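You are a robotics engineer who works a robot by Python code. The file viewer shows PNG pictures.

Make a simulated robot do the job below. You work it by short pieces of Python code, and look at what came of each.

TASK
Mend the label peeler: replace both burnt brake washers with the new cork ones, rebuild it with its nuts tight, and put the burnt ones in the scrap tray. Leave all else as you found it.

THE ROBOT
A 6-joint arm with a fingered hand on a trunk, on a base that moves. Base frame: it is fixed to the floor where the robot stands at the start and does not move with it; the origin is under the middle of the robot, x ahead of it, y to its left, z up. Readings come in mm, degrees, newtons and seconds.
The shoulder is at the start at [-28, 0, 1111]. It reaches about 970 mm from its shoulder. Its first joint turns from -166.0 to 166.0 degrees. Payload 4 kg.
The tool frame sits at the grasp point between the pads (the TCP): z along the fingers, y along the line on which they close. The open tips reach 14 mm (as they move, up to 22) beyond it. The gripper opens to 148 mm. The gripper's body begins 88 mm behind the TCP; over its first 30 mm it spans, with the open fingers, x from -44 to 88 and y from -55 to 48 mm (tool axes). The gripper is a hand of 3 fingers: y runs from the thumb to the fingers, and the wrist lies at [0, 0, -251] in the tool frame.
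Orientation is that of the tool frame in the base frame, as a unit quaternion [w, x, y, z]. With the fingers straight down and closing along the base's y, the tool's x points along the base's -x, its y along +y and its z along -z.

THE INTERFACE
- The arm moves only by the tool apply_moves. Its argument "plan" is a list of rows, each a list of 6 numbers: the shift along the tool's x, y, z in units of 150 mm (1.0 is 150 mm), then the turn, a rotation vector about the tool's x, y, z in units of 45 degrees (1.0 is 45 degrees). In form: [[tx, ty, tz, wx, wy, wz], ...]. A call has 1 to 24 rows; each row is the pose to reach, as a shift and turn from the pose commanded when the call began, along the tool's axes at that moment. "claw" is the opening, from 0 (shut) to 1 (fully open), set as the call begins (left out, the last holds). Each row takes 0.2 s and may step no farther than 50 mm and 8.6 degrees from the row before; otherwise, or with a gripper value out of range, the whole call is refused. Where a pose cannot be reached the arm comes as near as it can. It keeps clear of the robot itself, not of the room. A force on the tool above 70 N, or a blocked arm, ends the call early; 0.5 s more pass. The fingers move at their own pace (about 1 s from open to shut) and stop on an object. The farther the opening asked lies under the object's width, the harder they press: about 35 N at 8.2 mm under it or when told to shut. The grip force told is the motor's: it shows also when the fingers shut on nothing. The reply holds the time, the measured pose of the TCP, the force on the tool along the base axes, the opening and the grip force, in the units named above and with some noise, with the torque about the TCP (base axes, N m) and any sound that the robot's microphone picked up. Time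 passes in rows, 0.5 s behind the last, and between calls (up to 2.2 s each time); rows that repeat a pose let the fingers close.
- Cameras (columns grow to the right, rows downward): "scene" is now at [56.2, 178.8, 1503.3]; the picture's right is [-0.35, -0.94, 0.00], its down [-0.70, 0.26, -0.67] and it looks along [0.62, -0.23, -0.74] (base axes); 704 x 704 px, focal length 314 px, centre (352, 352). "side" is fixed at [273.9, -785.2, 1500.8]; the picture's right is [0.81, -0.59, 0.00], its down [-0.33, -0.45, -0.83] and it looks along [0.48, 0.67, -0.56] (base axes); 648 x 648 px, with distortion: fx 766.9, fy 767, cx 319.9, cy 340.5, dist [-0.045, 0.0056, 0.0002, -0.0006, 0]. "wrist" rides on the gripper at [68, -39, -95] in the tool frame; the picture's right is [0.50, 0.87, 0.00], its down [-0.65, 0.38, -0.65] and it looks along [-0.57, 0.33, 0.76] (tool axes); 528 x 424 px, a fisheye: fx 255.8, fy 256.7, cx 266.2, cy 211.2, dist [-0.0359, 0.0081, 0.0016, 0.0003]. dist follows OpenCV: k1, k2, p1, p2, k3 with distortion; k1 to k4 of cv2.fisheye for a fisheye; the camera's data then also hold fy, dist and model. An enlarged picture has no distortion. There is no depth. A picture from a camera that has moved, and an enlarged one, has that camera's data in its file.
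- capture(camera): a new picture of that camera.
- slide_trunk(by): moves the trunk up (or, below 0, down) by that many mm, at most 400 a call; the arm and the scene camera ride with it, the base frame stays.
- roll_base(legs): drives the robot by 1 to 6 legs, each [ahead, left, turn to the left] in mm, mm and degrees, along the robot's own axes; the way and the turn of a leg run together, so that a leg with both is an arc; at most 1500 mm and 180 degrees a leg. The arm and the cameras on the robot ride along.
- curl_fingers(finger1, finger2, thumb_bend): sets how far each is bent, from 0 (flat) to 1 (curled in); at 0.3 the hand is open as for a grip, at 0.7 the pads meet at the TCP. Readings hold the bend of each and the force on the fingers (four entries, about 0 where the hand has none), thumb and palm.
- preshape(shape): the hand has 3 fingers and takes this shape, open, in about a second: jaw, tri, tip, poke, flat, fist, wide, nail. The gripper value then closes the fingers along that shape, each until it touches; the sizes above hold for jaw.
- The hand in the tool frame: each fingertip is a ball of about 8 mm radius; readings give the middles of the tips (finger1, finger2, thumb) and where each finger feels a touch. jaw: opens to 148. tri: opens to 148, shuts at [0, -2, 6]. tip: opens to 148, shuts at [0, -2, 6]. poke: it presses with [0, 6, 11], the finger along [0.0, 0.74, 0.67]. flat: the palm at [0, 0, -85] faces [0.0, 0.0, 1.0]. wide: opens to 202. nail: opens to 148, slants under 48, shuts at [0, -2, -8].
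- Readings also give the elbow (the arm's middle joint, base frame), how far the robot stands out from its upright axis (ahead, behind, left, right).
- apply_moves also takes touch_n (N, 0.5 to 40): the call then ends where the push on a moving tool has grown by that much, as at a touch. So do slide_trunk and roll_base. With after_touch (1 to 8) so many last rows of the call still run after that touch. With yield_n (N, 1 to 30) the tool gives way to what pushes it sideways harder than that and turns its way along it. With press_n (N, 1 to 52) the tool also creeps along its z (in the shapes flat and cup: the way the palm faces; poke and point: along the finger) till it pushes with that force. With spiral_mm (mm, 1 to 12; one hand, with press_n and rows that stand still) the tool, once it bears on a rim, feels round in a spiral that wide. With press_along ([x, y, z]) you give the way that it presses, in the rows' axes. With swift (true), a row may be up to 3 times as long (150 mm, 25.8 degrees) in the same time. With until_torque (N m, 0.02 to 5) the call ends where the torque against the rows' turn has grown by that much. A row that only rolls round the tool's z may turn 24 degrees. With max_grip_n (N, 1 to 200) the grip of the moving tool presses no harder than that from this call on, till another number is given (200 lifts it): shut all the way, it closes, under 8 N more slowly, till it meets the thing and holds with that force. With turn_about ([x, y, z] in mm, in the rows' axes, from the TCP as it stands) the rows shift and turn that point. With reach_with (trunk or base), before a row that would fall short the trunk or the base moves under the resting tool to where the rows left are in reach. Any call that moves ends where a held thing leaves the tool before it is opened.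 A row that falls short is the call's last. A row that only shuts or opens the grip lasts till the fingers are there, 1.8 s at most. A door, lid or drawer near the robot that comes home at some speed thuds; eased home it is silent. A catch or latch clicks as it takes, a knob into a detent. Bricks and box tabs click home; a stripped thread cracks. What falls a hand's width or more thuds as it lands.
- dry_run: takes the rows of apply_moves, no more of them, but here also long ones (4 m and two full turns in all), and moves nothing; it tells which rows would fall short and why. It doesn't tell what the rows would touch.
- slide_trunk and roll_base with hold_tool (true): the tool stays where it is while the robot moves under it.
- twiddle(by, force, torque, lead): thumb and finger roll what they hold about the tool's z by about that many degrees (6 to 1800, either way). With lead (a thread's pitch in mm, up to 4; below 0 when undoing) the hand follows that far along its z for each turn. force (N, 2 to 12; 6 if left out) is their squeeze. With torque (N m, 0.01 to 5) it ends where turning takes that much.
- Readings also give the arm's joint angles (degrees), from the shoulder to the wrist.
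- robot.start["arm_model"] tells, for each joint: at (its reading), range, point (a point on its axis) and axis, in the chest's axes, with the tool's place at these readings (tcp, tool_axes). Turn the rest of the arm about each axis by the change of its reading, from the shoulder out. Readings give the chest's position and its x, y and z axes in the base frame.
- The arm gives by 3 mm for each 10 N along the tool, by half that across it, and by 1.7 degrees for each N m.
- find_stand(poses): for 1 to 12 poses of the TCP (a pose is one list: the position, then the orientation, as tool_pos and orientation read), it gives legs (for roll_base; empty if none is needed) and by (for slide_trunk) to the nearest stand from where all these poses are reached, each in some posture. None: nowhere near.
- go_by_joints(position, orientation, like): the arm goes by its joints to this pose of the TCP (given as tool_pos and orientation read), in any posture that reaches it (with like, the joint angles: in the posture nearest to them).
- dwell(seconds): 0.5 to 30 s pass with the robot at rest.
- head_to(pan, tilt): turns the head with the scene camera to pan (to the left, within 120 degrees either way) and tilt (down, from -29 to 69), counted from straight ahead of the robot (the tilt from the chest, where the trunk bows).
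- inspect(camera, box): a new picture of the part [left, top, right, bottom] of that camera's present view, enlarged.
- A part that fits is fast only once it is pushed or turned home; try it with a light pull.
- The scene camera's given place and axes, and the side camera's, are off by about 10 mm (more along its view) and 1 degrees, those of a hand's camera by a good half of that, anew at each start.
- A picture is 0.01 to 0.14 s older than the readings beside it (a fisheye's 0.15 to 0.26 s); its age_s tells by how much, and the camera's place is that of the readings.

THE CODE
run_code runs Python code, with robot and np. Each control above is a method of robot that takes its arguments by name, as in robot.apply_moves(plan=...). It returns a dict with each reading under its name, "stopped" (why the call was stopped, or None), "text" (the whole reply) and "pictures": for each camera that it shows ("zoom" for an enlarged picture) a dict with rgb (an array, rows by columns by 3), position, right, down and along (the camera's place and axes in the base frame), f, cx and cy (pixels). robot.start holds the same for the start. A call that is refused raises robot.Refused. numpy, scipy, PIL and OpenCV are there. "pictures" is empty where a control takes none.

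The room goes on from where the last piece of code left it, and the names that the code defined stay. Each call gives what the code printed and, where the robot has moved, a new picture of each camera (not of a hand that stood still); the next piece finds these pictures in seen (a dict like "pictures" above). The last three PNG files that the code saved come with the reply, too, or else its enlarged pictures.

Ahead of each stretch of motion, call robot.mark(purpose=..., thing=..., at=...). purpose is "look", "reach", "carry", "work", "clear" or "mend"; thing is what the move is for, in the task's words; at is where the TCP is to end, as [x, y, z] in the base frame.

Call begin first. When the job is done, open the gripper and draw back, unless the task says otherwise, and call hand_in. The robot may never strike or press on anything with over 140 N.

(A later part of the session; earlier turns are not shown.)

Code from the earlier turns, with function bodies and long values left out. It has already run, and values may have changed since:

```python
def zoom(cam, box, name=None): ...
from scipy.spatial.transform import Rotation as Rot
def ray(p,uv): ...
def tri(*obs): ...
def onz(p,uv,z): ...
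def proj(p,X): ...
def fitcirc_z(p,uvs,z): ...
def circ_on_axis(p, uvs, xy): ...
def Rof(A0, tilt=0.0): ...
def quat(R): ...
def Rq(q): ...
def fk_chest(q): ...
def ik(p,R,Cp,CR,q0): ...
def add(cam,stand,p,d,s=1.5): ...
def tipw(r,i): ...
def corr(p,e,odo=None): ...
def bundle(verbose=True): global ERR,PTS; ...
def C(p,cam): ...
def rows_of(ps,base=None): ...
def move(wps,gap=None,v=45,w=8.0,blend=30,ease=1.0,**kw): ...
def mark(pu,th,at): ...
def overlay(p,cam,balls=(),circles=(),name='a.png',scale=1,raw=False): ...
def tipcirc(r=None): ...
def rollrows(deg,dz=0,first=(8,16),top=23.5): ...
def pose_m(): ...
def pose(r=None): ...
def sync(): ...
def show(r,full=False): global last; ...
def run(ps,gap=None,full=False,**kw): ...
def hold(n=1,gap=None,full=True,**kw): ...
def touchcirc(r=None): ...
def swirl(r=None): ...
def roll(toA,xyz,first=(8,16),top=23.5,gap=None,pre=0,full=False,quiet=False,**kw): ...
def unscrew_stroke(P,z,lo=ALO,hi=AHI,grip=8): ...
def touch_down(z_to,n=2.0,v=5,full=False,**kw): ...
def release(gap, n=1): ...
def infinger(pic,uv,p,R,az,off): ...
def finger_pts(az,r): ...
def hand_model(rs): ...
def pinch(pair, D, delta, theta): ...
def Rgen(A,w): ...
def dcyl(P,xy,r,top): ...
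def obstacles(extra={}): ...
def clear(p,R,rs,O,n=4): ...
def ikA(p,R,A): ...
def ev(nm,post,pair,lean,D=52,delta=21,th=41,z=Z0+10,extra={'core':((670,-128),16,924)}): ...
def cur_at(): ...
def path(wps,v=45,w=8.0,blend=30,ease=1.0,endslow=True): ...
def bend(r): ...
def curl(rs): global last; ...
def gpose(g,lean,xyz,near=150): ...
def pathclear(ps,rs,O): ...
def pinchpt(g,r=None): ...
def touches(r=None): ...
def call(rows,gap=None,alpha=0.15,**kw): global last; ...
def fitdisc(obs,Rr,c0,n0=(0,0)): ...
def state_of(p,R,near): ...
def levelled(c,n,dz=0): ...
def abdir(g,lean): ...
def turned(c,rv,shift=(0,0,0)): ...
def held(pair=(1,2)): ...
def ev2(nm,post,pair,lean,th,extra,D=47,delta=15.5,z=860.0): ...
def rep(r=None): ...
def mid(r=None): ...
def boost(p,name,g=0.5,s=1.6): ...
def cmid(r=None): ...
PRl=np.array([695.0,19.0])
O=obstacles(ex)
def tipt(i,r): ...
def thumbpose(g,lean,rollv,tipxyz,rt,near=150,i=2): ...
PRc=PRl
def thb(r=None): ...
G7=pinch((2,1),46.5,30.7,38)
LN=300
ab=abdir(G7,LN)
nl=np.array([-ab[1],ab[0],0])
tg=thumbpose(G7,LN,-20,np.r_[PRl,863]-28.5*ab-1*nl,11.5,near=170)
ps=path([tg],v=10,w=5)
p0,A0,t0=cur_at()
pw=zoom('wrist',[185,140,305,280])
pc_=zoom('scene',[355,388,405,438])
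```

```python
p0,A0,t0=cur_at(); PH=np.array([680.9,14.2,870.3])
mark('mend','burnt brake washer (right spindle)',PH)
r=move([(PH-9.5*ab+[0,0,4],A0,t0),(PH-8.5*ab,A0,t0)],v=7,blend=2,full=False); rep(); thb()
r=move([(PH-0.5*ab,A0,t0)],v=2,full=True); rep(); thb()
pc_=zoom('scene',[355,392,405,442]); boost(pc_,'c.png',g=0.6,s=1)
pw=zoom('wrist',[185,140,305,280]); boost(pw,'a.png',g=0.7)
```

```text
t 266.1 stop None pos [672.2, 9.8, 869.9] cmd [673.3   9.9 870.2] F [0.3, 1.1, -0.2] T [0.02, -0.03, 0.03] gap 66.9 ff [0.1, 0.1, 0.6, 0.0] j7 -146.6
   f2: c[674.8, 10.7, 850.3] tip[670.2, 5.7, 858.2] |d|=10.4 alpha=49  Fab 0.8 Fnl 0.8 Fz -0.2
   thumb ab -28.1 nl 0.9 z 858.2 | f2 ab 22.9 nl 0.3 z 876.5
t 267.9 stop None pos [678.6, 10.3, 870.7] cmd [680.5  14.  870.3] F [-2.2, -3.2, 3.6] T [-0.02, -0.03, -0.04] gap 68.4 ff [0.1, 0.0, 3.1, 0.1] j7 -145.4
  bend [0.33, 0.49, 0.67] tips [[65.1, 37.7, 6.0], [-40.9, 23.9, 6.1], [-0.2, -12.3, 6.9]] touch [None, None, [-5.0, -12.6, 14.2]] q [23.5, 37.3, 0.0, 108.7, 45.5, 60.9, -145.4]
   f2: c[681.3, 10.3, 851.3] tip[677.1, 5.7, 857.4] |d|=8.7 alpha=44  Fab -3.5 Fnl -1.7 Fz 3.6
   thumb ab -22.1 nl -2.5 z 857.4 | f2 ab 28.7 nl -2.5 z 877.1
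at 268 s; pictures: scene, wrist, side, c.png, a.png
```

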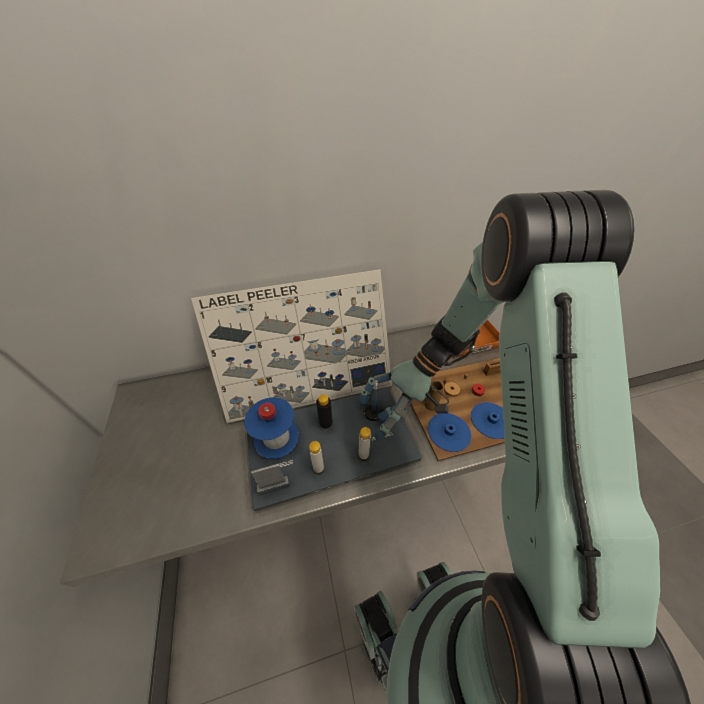

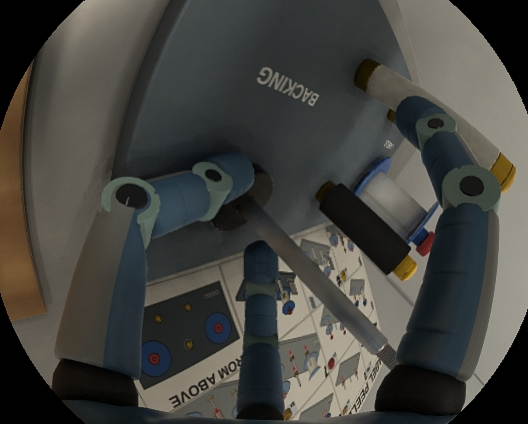

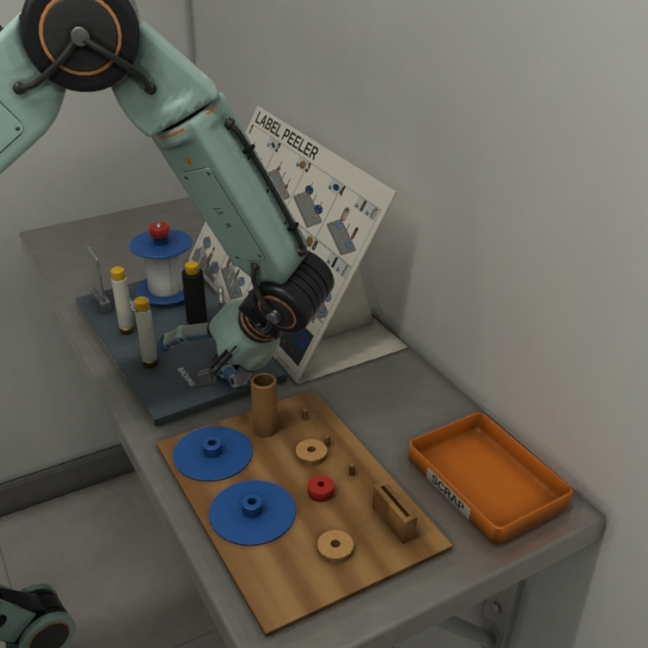

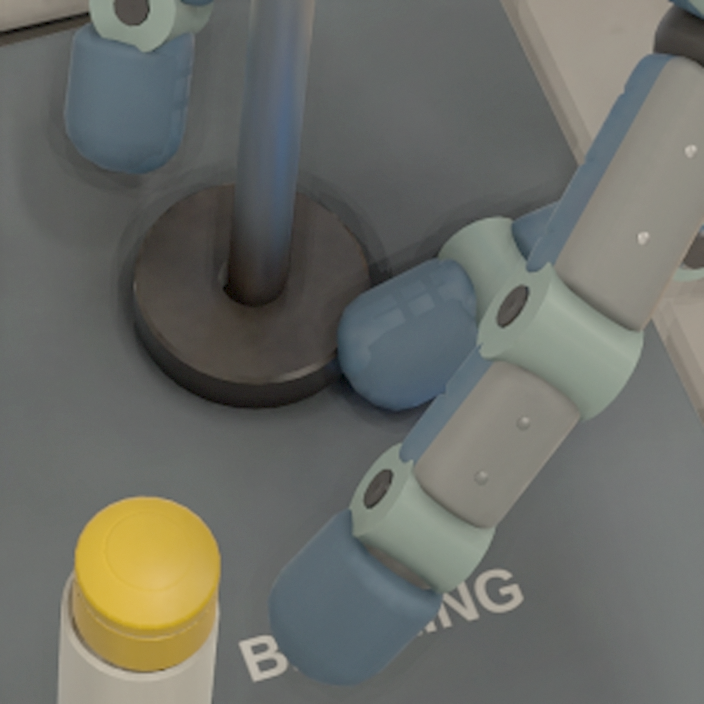

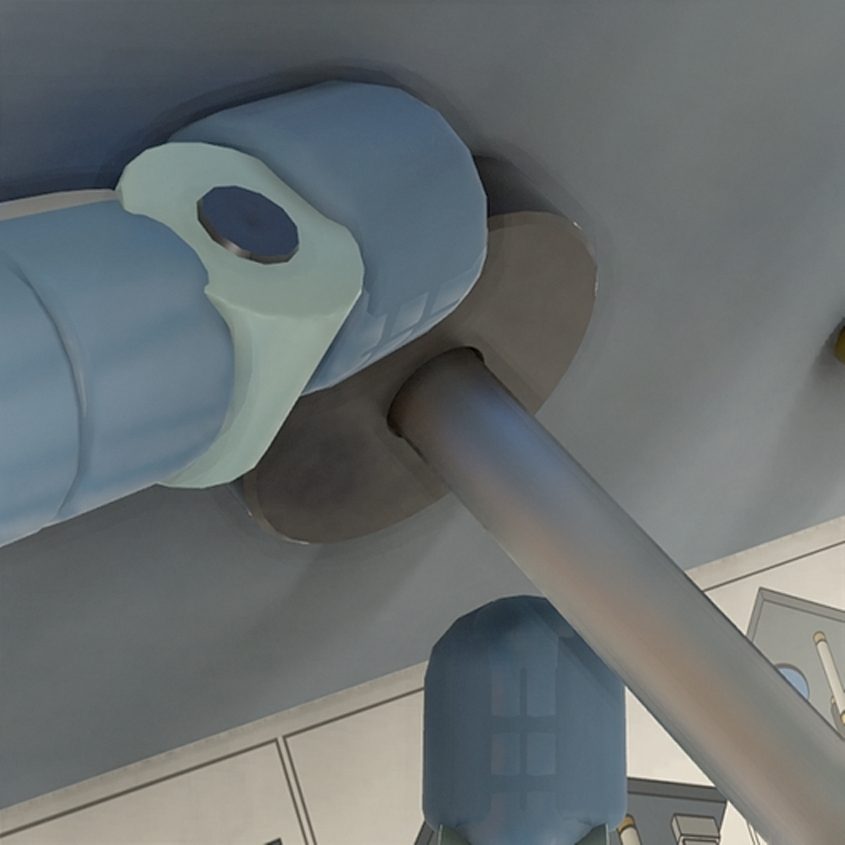

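```python
p0,A0,t0=cur_at()
mark('work','burnt brake washer (right spindle)',p0+[0,0,9.5])
r=move([(p0+[0,0,9.5]+0.7*ab,A0,t0)],v=3,ease=0,full=True); rep(); thb()
pc_=zoom('scene',[355,392,405,442]); boost(pc_,'c.png',g=0.6,s=1)
pw=zoom('wrist',[185,140,305,280]); boost(pw,'a.png',g=0.7)
```

```text
t 269.2 stop None pos [678.8, 12.5, 878.5] cmd [681.1  14.3 879.8] F [-5.7, -3.6, -1.5] T [-0.02, 0.13, 0.0] gap 68.9 ff [0.0, 0.0, 8.3, 0.0] j7 -144.6
  bend [0.33, 0.49, 0.69] tips [[65.1, 37.7, 6.0], [-40.9, 23.9, 6.1], [0.2, -13.9, 7.7]] touch [None, None, [-4.5, -13.7, 10.7]] q [23.3, 36.2, 0.0, 108.8, 45.1, 61.6, -144.6]
   f2: c[681.1, 9.3, 861.0] tip[676.7, 7.3, 863.6] |d|=5.5 alpha=28  Fab -6.7 Fnl -0.3 Fz -1.5
   thumb ab -21.7 nl -1.0 z 863.6 | f2 ab 30.0 nl -0.6 z 884.8
at 269 s; pictures: scene, wrist, side, c.png, a.png
```

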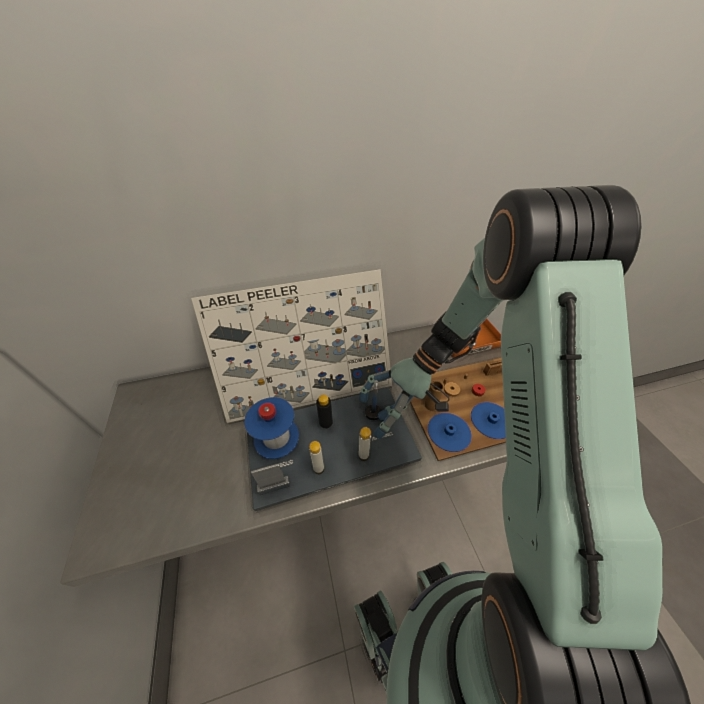

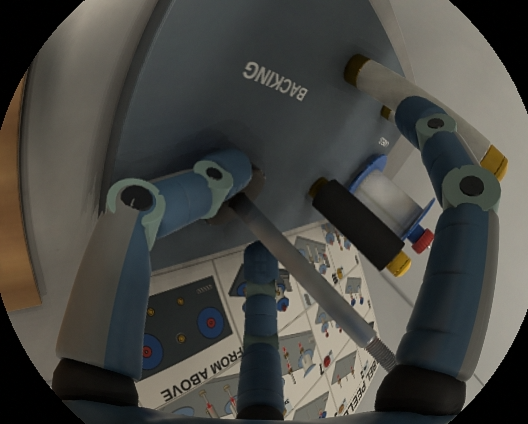

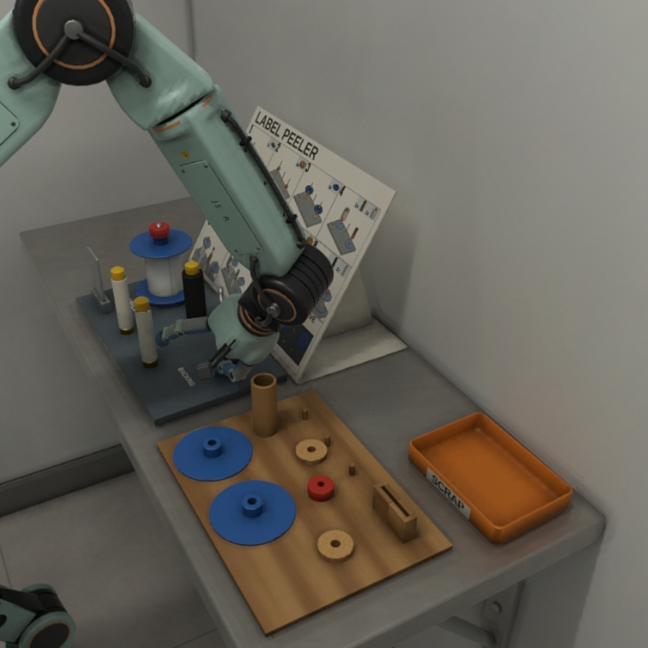

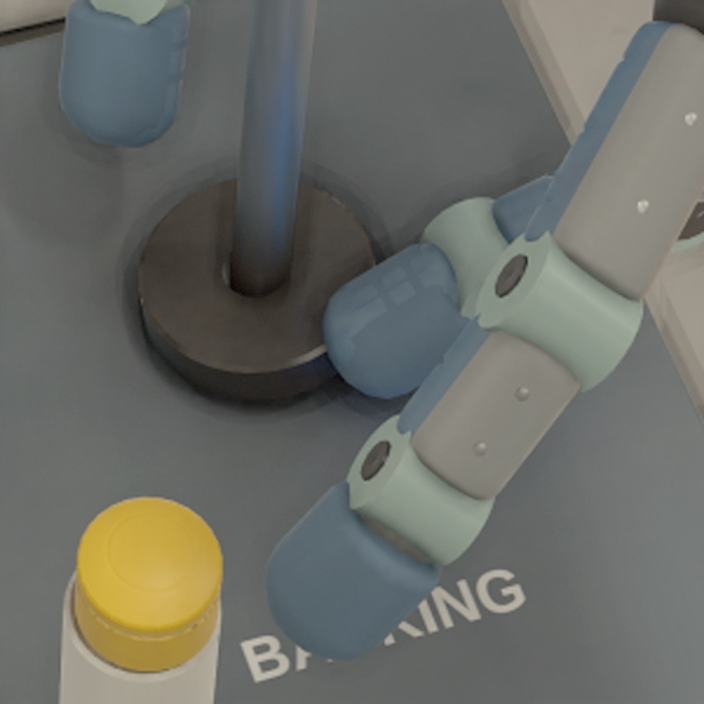

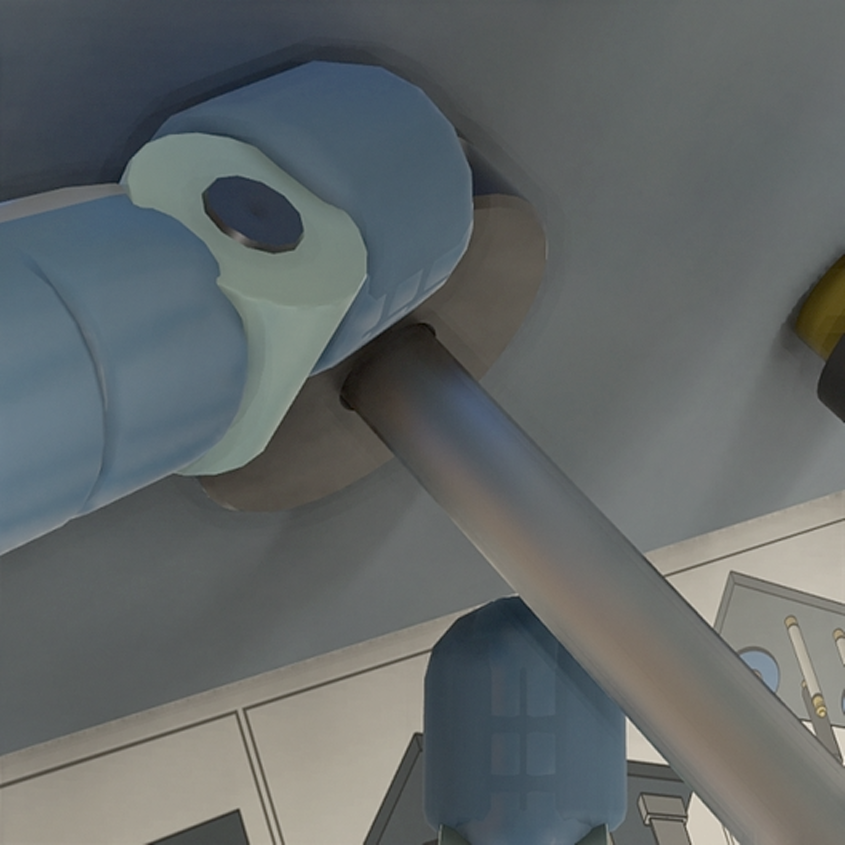

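```python
def edgefit(p,cam,c0,n0,Rr=19.6,name=None):
    q=C(p,cam); a=np.cross(n0,[1,0,0.]); a/=np.linalg.norm(a); b=np.cross(n0,a); th=np.linspace(0,2*np.pi,60)
    return proj(q,np.array(c0)+Rr*(np.outer(np.cos(th),a)+np.outer(np.sin(th),b)))
uw=np.array([(478,196),(505,194),(530,205),(545,230),(546,262),(533,300),(510,340),(482,376),(390,462),(350,484),(305,502),(262,511),(228,507),(205,492)])/1.6
uc=[(235,180),(200,190),(165,215),(143,255),(140,290),(152,325),(180,353),(220,369),(265,372),(305,363),(305,183),(340,203),(365,233),(374,260)]
print(fitdisc([(C(pw,'wrist'),uw)],19.6,[695,19,862]))
print(fitdisc([(C(pc_,'scene'),uc)],19.6,[695,19,860]))
c_,n_,_,_=fitdisc([(C(pw,'wrist'),uw),(C(pc_,'scene'),uc)],19.6,[695,19,862]); print(c_,n_)
print('tilt ab',np.degrees(np.arcsin(n_@ab)),'nl',np.degrees(np.arcsin(n_@nl)))
```

```text
(array([696. ,  20.3, 862.7]), array([0.065, 0.055, 0.996]), np.float64(4.9), 0.19)
(array([687.5,  25.1, 875.4]), array([0.098, 0.101, 0.99 ]), np.float64(8.1), 0.11)
[695.3  21.  862.6] [0.045 0.074 0.996]
tilt ab 4.3570239197837575 nl 2.383382705916343
at 269 s; pictures: none, as the robot has not moved
```

```python
p0,A0,t0=cur_at()
mark('work','burnt brake washer (right spindle)',p0+[0,0,16])
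r=move([(p0+[0,0,16]+0.5*ab,A0,t0)],v=4,ease=0,full=True); rep(); thb()
pc_=zoom('scene',[355,386,405,436]); boost(pc_,'c.png',g=0.6,s=1)
pw=zoom('wrist',[185,140,305,280]); boost(pw,'a.png',g=0.7)
```

```text
t 270.7 stop None pos [680.8, 14.6, 895.4] cmd [681.4  14.6 895.7] F [-0.4, 0.4, -0.1] T [-0.01, 0.02, 0.0] gap 66.6 ff [0.1, 0.0, 0.0, 0.0] j7 -143.3
  bend [0.33, 0.49, 0.7] tips [[65.1, 37.7, 6.0], [-40.9, 23.9, 6.1], [0.1, -10.3, 7.0]] touch None q [23.3, 34.3, 0.0, 108.9, 44.7, 62.8, -143.3]
     Fab -0.1 Fnl 0.5 Fz -0.1
   thumb ab -17.4 nl 1.5 z 883.4 | f2 ab 32.7 nl 0.2 z 901.8
at 271 s; pictures: scene, wrist, side, c.png, a.png
```

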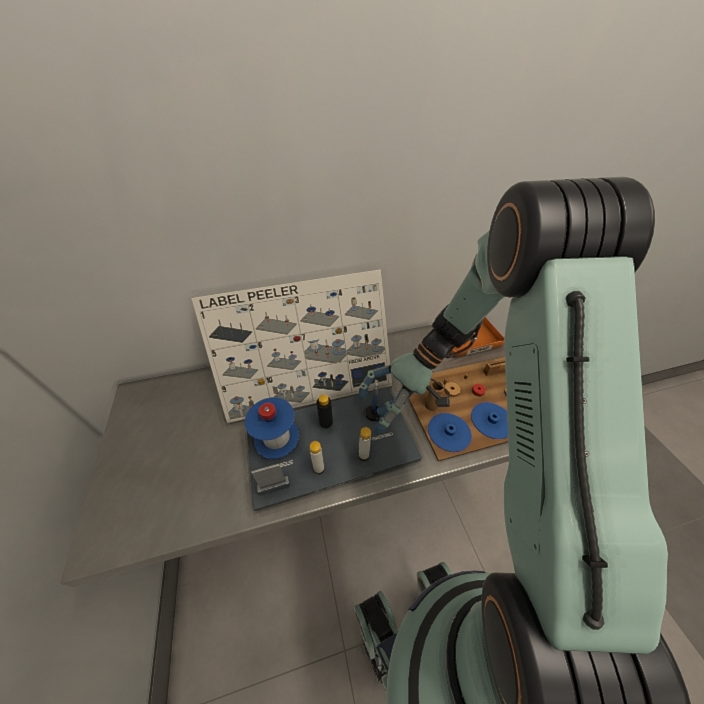

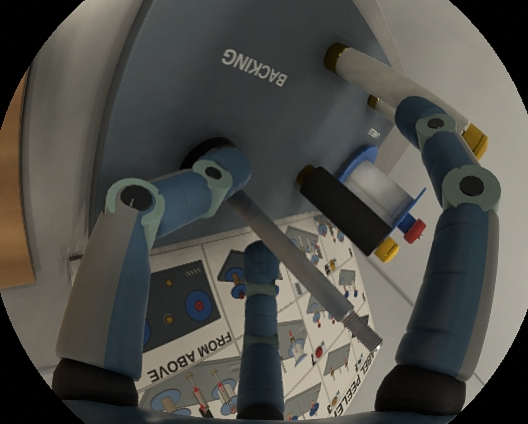

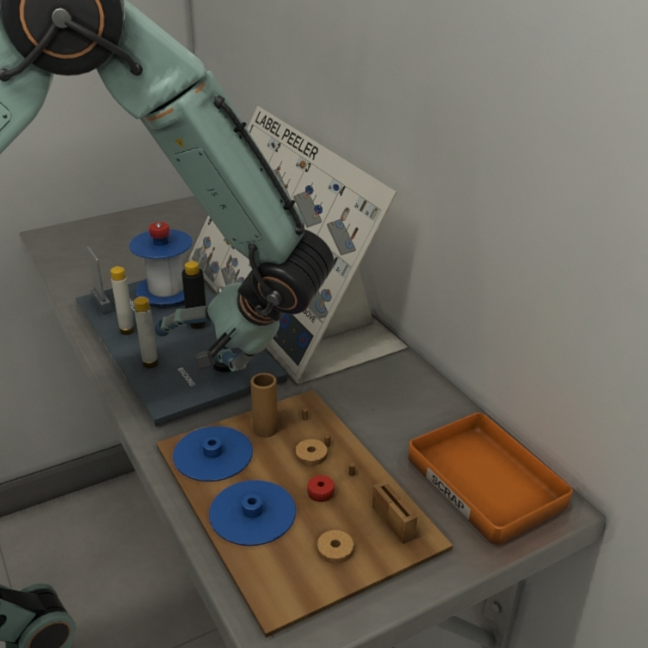

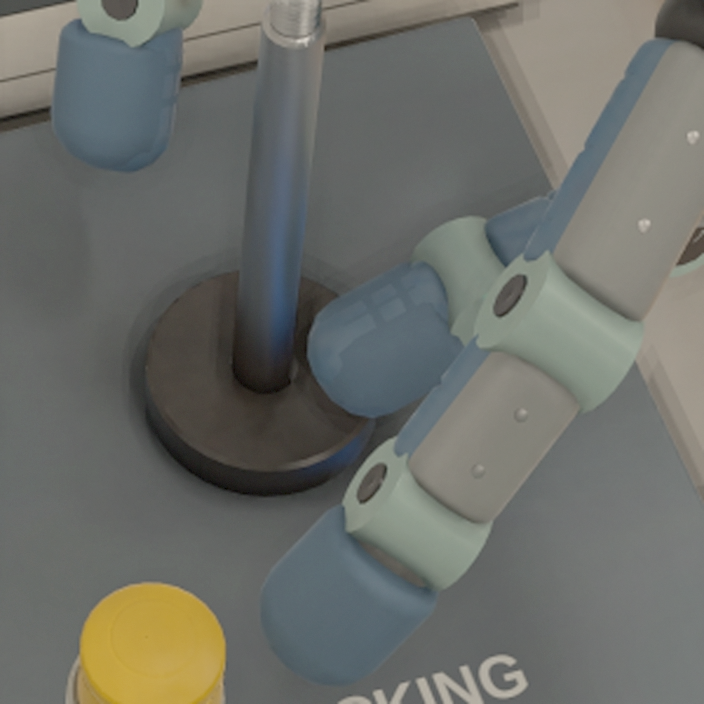

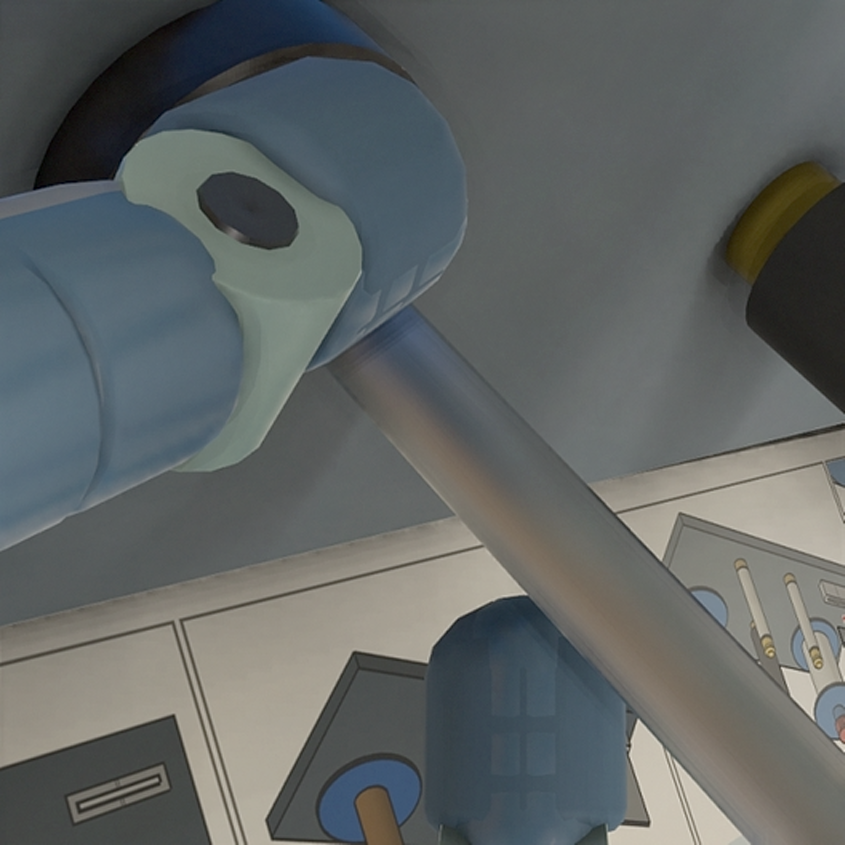

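```python
p0,A0,t0=cur_at()
mark('mend','burnt brake washer (right spindle)',PH)
r=move([(PH-9.5*ab+[0,0,12],A0,t0),(PH-9*ab+0.8*nl,A0,t0)],v=7,blend=4); rep(); thb()
r=move([(PH-0.5*ab+0.8*nl,A0,t0)],v=2.5,full=True); rep(); thb()
mark('work','burnt brake washer (right spindle)',PH+[0,0,9.5])
r=move([(PH+0.2*ab+0.8*nl+[0,0,9.8],A0,t0)],v=3.3,ease=0,full=True); rep(); thb()
pc_=zoom('scene',[355,392,405,442]); boost(pc_,'c.png',g=0.6,s=1)
pw=zoom('wrist',[185,140,305,280]); boost(pw,'a.png',g=0.7)
```

```text
t 272.3 stop None pos [673.4, 9.4, 870.5] cmd [672.8  10.2 870.3] F [-0.2, -0.5, 0.2] T [0.0, -0.03, 0.03] gap 66.4 ff [0.1, 0.1, 0.0, 0.0] j7 -146.6
     Fab -0.4 Fnl -0.3 Fz 0.2
   thumb ab -25.6 nl 1.8 z 859.7 | f2 ab 23.7 nl -0.7 z 877.1
t 273.3 stop None pos [674.5, 12.7, 871.1] cmd [680.1  14.6 870.3] F [-8.1, -5.5, 3.3] T [-0.08, 0.13, 0.0] gap 66.9 ff [0.1, 0.0, 2.7, 0.0] j7 -145.6
  bend [0.33, 0.49, 0.7] tips [[65.1, 37.7, 6.0], [-40.9, 23.9, 6.1], [-0.1, -10.3, 7.0]] touch [None, None, [-4.5, -12.0, 16.4]] q [23.3, 37.2, 0.0, 109.2, 45.7, 60.8, -145.6]
   f2: c[676.6, 14.6, 850.5] tip[673.1, 9.7, 859.1] |d|=10.5 alpha=55  Fab -9.8 Fnl -0.7 Fz 3.3
   thumb ab -23.6 nl 2.9 z 859.1 | f2 ab 26.3 nl 1.7 z 877.5
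t 274.2 stop None pos [678.2, 13.9, 878.4] cmd [680.7  15.  880.1] F [-4.2, -2.3, -0.9] T [-0.03, 0.08, -0.04] gap 67.9 ff [0.0, 0.0, 7.1, 0.0] j7 -144.8
  bend [0.33, 0.49, 0.7] tips [[65.1, 37.7, 6.0], [-40.9, 23.9, 6.1], [0.3, -12.0, 7.8]] touch [None, None, [-3.3, -13.3, 9.9]] q [23.2, 36.3, 0.0, 109.1, 45.4, 61.3, -144.8]
   f2: c[679.5, 10.6, 861.9] tip[676.2, 10.2, 864.7] |d|=4.3 alpha=40  Fab -4.8 Fnl 0.1 Fz -0.9
   thumb ab -20.7 nl 1.8 z 864.7 | f2 ab 30.1 nl 1.0 z 884.8
at 274 s; pictures: scene, wrist, side, c.png, a.png
```

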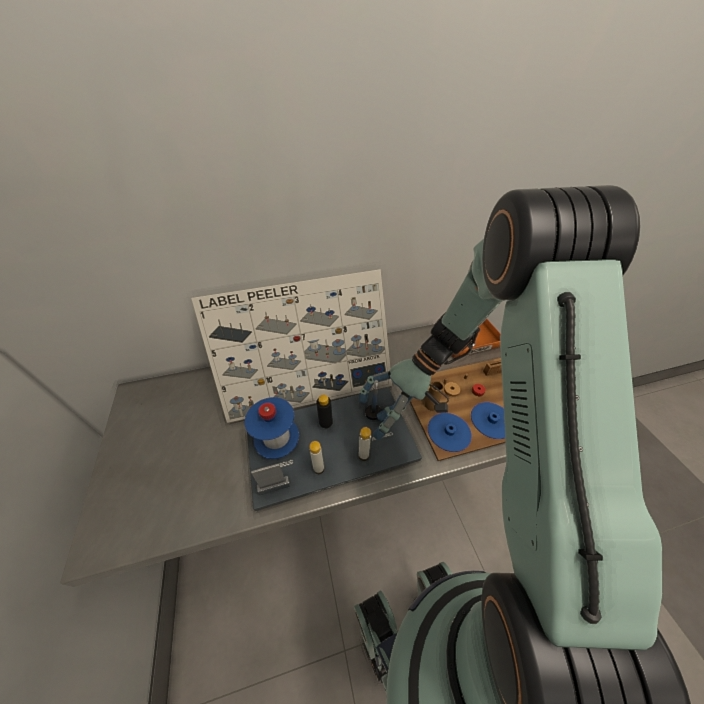

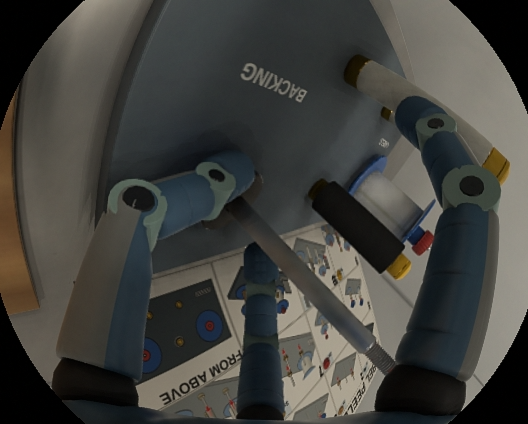

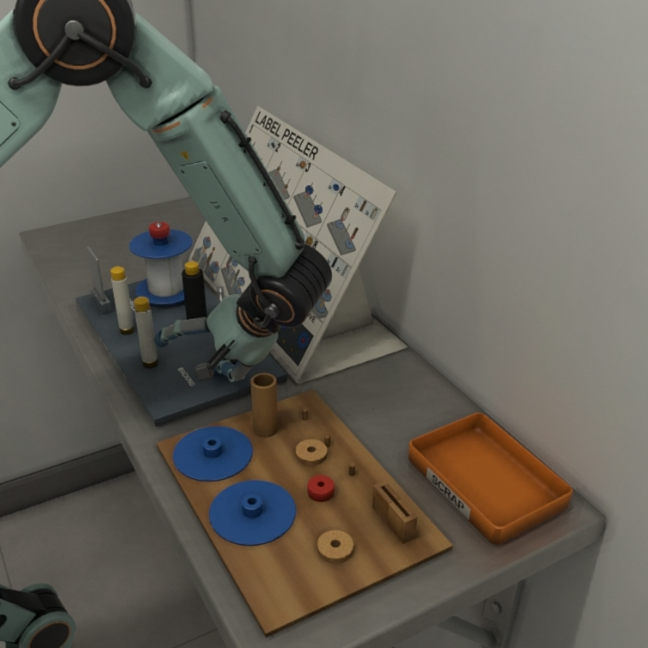

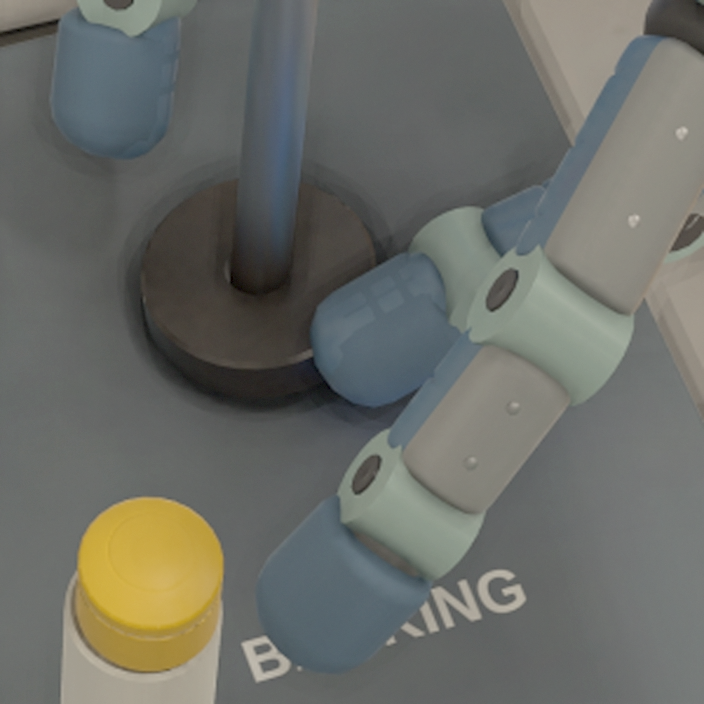

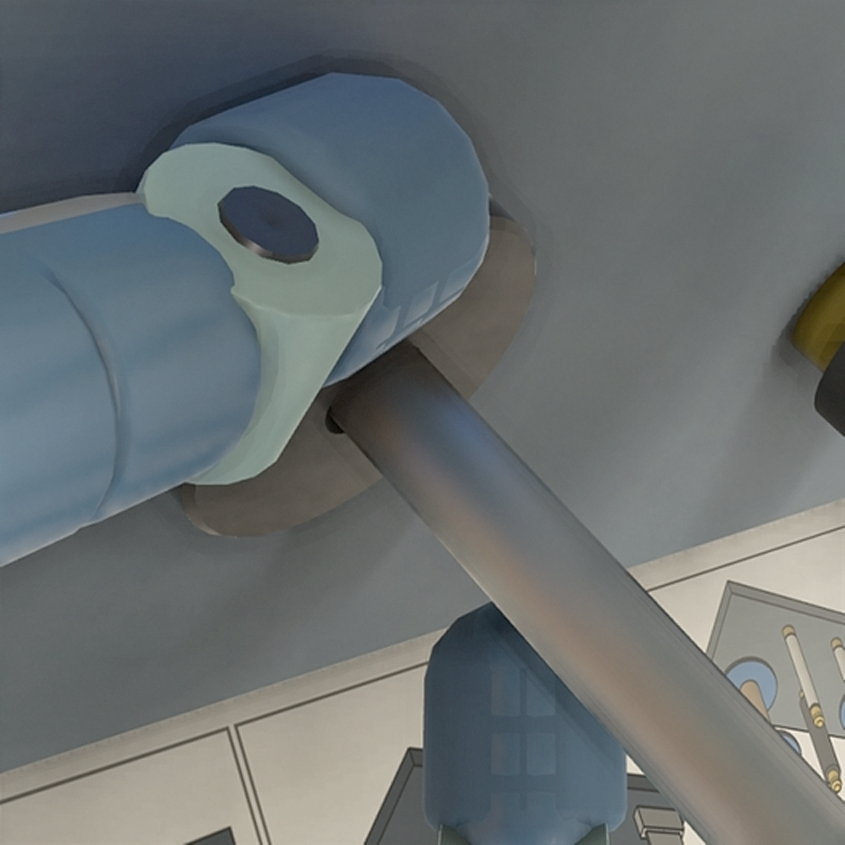

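```python
p0,A0,t0=cur_at(); R0=pose()[1]
zs=np.r_[-1.5,-2.7,np.linspace(-3.3,-9.0,10)]
ps=[(p0+[0,0,z]+ab*(z/9*0.8),R0) for z in zs]
r=run(ps,full=True); rep(); thb()
pc_=zoom('scene',[355,392,405,442]); boost(pc_,'c.png',g=0.6,s=1)
pw=zoom('wrist',[185,140,305,280]); boost(pw,'a.png',g=0.7)
```

```text
t 276.9 stop None pos [678.0, 13.2, 869.6] cmd [680.   14.6 871.1] F [-5.8, -2.9, 2.3] T [-0.04, 0.05, -0.04] gap 66.4 ff [0.0, 0.0, 6.5, 0.1] j7 -145.5
  bend [0.33, 0.49, 0.7] tips [[65.1, 37.7, 6.0], [-40.9, 23.9, 6.1], [-0.5, -9.7, 6.8]] touch [None, None, [-3.3, -7.8, 6.6]] q [23.3, 37.3, 0.0, 108.9, 45.7, 60.9, -145.5]
   f2: c[680.1, 11.7, 859.2] tip[677.1, 10.5, 858.1] |d|=3.4 alpha=-19  Fab -6.5 Fnl 0.4 Fz 2.3
   thumb ab -19.7 nl 1.6 z 858.1 | f2 ab 29.6 nl 0.4 z 876.1
at 277 s; pictures: scene, wrist, side, c.png, a.png
```

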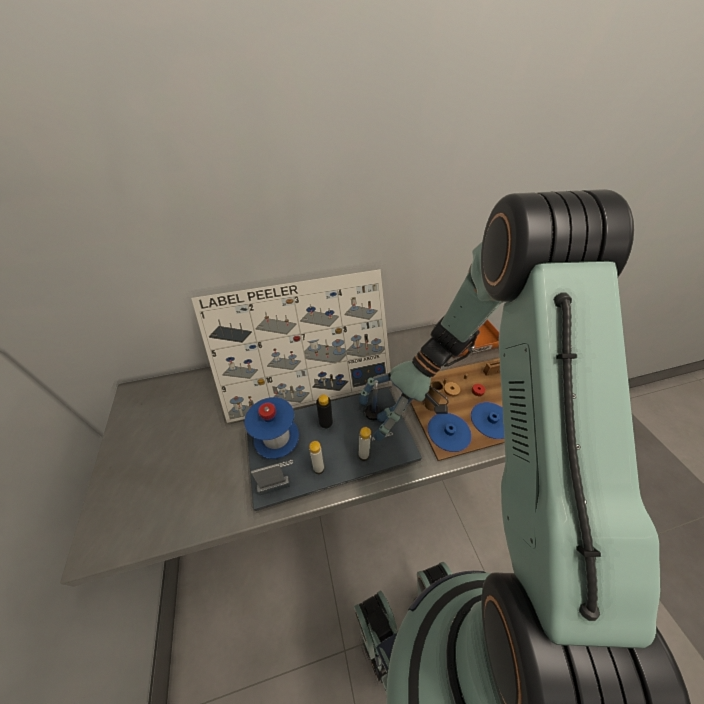

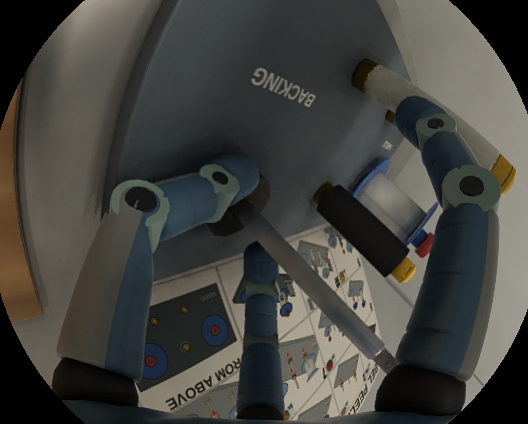

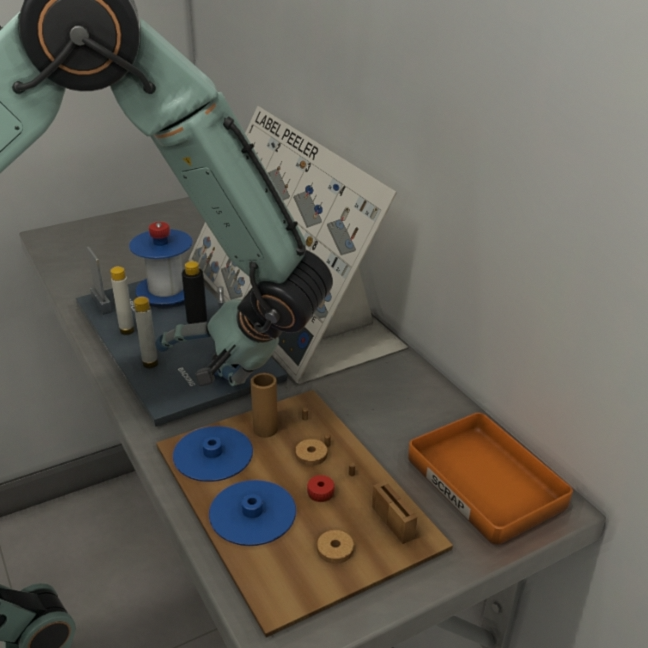

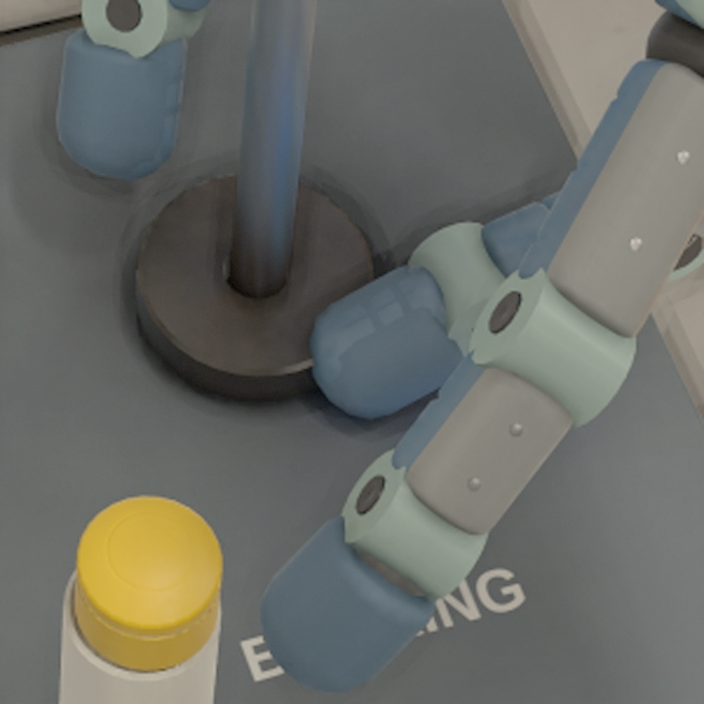

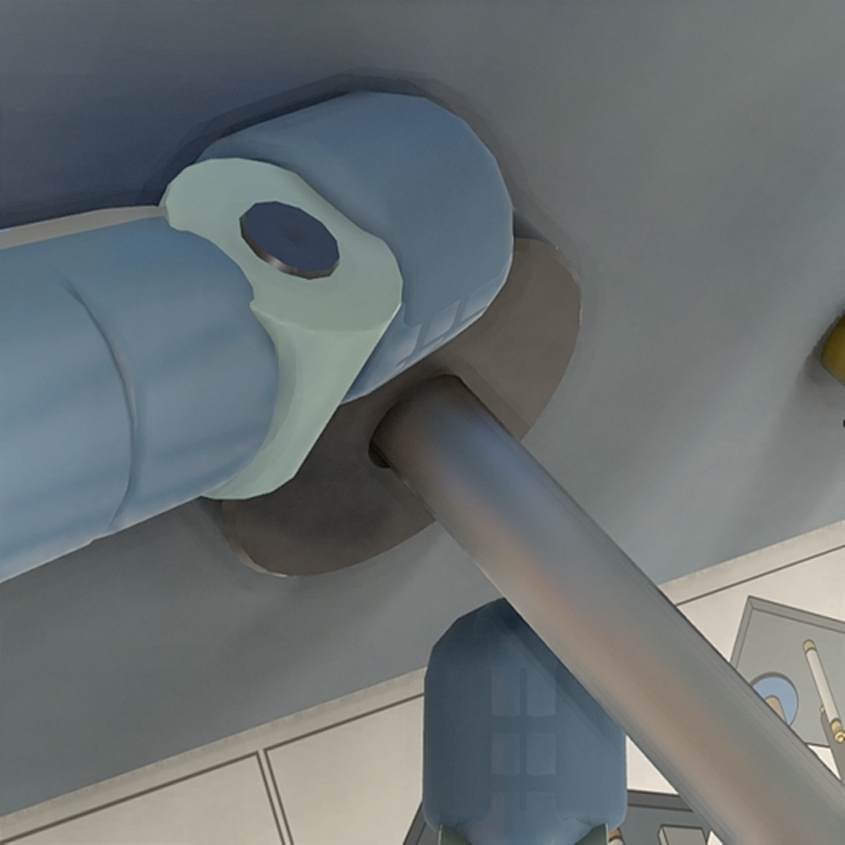

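```python
def fitw(pw,uw,pc=None,uc=None,z0=863):
    a=fitdisc([(C(pw,'wrist'),np.array(uw)/1.6)],19.6,[PRc[0],PRc[1],z0]); print('wrist',a)
    c_,n_=a[:2]
    if uc is not None:
        b=fitdisc([(C(pw,'wrist'),np.array(uw)/1.6),(C(pc,'scene'),uc)],19.6,[PRc[0],PRc[1],z0]); print('both',b)
    print('  tilt ab %.1f nl %.1f'%(np.degrees(np.arcsin(n_@ab)),np.degrees(np.arcsin(n_@nl))),'top at thumb side %.1f f2 side %.1f'%(c_[2]+18*(n_@ab),c_[2]-18*(n_@ab)))
    return c_,n_
uw=[(517,238),(545,242),(568,262),(580,295),(579,335),(566,372),(545,410),(523,437),(433,523),(395,547),(350,566),(305,575),(268,573),(240,558),(224,530)]
uc=[(235,175),(200,185),(165,211),(143,250),(138,285),(150,322),(178,353),(218,371),(265,376),(305,367),(305,179),(338,198),(362,228),(373,262)]
fitw(pw,uw,pc_,uc)
print(fitdisc([(C(pc_,'scene'),uc)],19.6,[695,19,860]))
```

```text
wrist (array([695.5,  20.4, 861.3]), array([-0.02 , -0.021,  1.   ]), np.float64(1.7), 0.12)
both (array([695.2,  20.9, 861.6]), array([-0.025,  0.016,  1.   ]), np.float64(1.7), 0.5)
  tilt ab -1.6 nl -0.5 top at thumb side 860.8 f2 side 861.8
(array([687.8,  25. , 874.6]), array([0.033, 0.117, 0.993]), np.float64(7.0), 0.11)
at 277 s; pictures: none, as the robot has not moved
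```

```python
pc,Rc=pose(); tipc=pc+Rc@tipt(2,10.2); print(tipc)
G8=pinch((2,1),46.5,30.7,41)
tg=thumbpose(G8,LN,-3.0,tipc+[0,0,1.9],10.2,near=170); Rt=Rgen(tg[1],tg[2])
from scipy.spatial.transform import Slerp
def pivot(Rt,tip_t,tipto,n,ease=True):
    pc,Rc=pose(); t0_=pc+Rc@tip_t; S=Slerp([0,1],Rot.from_matrix([Rc,Rt])); out=[]
    for k in range(1,n+1):
        s=k/n; s=(s*s*(3-2*s)*0.5+0.5*s) if ease else s
        Rk=S(s).as_matrix(); out.append((t0_+(np.array(tipto)-t0_)*s-Rk@tip_t,Rk))
    return out
ps=pivot(Rt,tipt(2,10.2),tipc+[0,0,1.9],7)
print([clear(p-3*ab,R,[75,47,10.2],O,3) for p,R in ps[-1:]], (ps[-1][0]+Rt@tipt(1,47.4)))
r=run(ps,full=True); rep(); thb()
pc_=zoom('scene',[355,392,405,442]); boost(pc_,'c.png',g=0.6,s=1)
pw=zoom('wrist',[185,140,305,280]); boost(pw,'a.png',g=0.7)
```

```text
[678.58728368  10.94048862 859.98380719]
[[(6.3, 'f2', 'post'), (10.3, 'palm', 'post'), (16.5, 'f1', 'post')]] [725.06382005  36.82333618 863.95498322]
t 278.5 stop None pos [681.6, 13.6, 871.6] cmd [682.9  15.7 871.7] F [-3.5, -1.7, 1.4] T [-0.04, 0.05, -0.01] gap 67.0 ff [0.0, 0.0, 5.6, 0.0] j7 -121.8
  bend [0.33, 0.49, 0.7] tips [[65.1, 37.7, 6.0], [-40.9, 23.9, 6.1], [0.5, -10.8, 6.1]] touch [None, None, [-3.4, -8.9, 8.6]] q [18.8, 40.7, 0.0, 98.8, 32.4, 68.7, -121.8]
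   f2: c[680.0, 11.4, 859.1] tip[676.6, 8.5, 861.4] |d|=5.0 alpha=27  Fab -3.9 Fnl 0.3 Fz 1.4
   thumb ab -21.2 nl 0.1 z 861.4 | f2 ab 32.8 nl -0.6 z 864.0
at 278 s; pictures: scene, wrist, side, c.png, a.png
```

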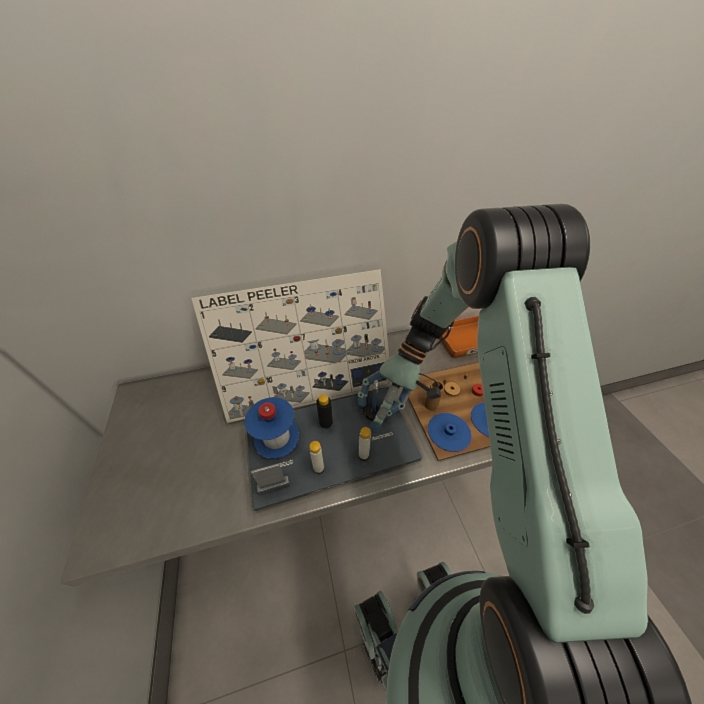

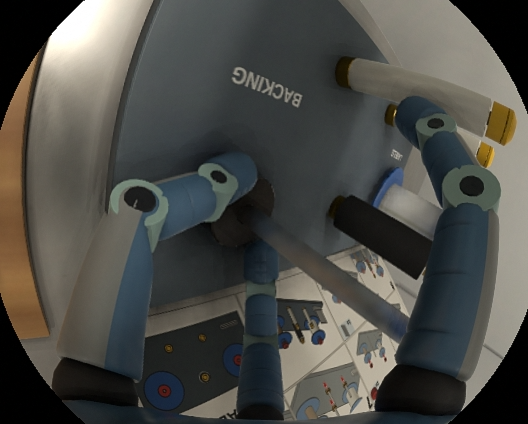

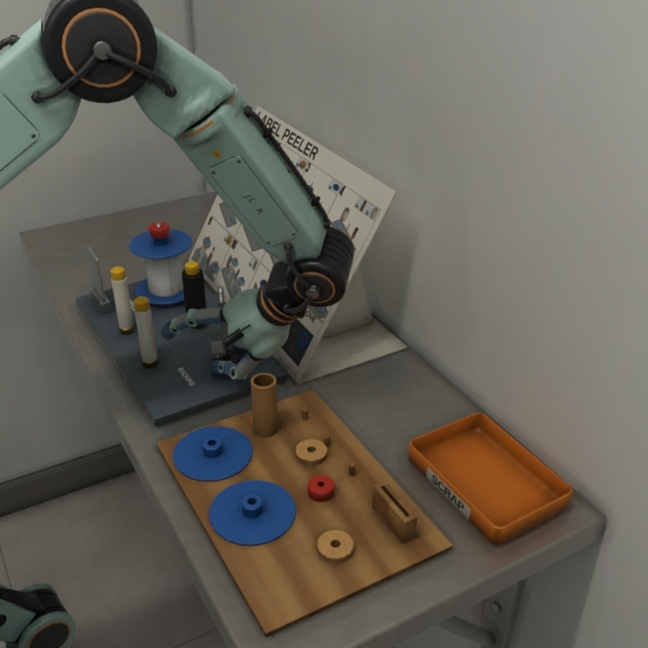

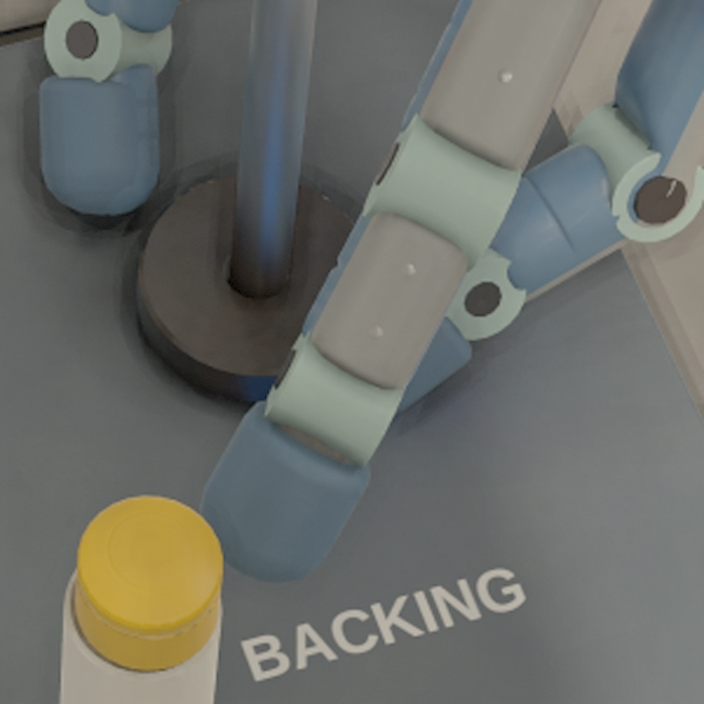

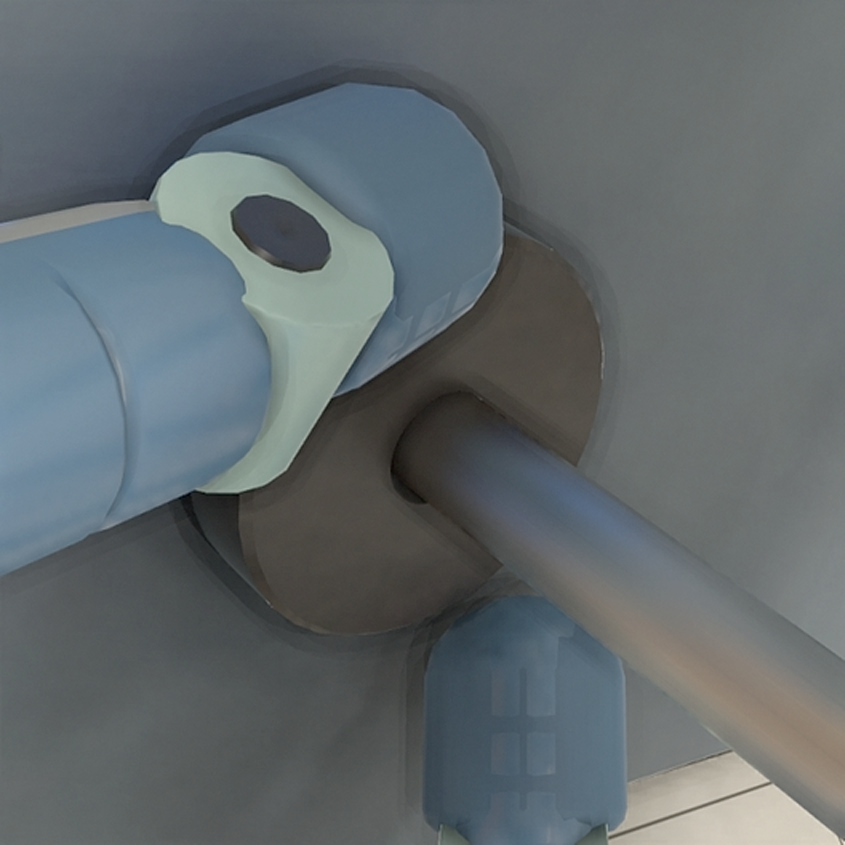

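```python
uw=[(505,225),(545,245),(578,280),(597,322),(603,370),(596,420),(578,463),(498,571),(460,598),(410,622),(355,634),(305,628),(268,602),(245,555),(239,505)]
fitw(pw,uw)
pc,Rc=pose(); tipc=pc+Rc@tipt(2,10.2)
Rt=Rot.from_rotvec(np.radians(1.7)*nl).as_matrix()@Rc
ps=pivot(Rt,tipt(2,10.2),tipc+[0,0,-1.0],3,False)
r=run(ps,full=True); rep(); thb()
```

```text
wrist (array([695.8,  19.3, 861. ]), array([-0.005, -0.02 ,  1.   ]), np.float64(1.2), 0.22)
  tilt ab -0.8 nl -0.8 top at thumb side 860.7 f2 side 861.3
t 279.3 stop None pos [681.6, 13.9, 871.1] cmd [683.2  15.9 870.6] F [-3.7, -2.2, 3.1] T [-0.04, 0.03, -0.03] gap 66.7 ff [0.0, 0.0, 6.8, 0.0] j7 -119.6
  bend [0.33, 0.49, 0.7] tips [[65.1, 37.7, 6.0], [-40.9, 23.9, 6.1], [0.3, -10.1, 6.7]] touch [None, None, [-3.4, -9.1, 10.0]] q [18.2, 41.0, 0.0, 98.0, 31.1, 69.3, -119.6]
   f2: c[679.1, 12.1, 857.5] tip[676.5, 9.5, 861.0] |d|=5.1 alpha=44  Fab -4.3 Fnl -0.1 Fz 3.1
   thumb ab -20.7 nl 1.1 z 861.0 | f2 ab 32.7 nl -0.3 z 862.0
at 279 s; pictures: scene, wrist, side
```

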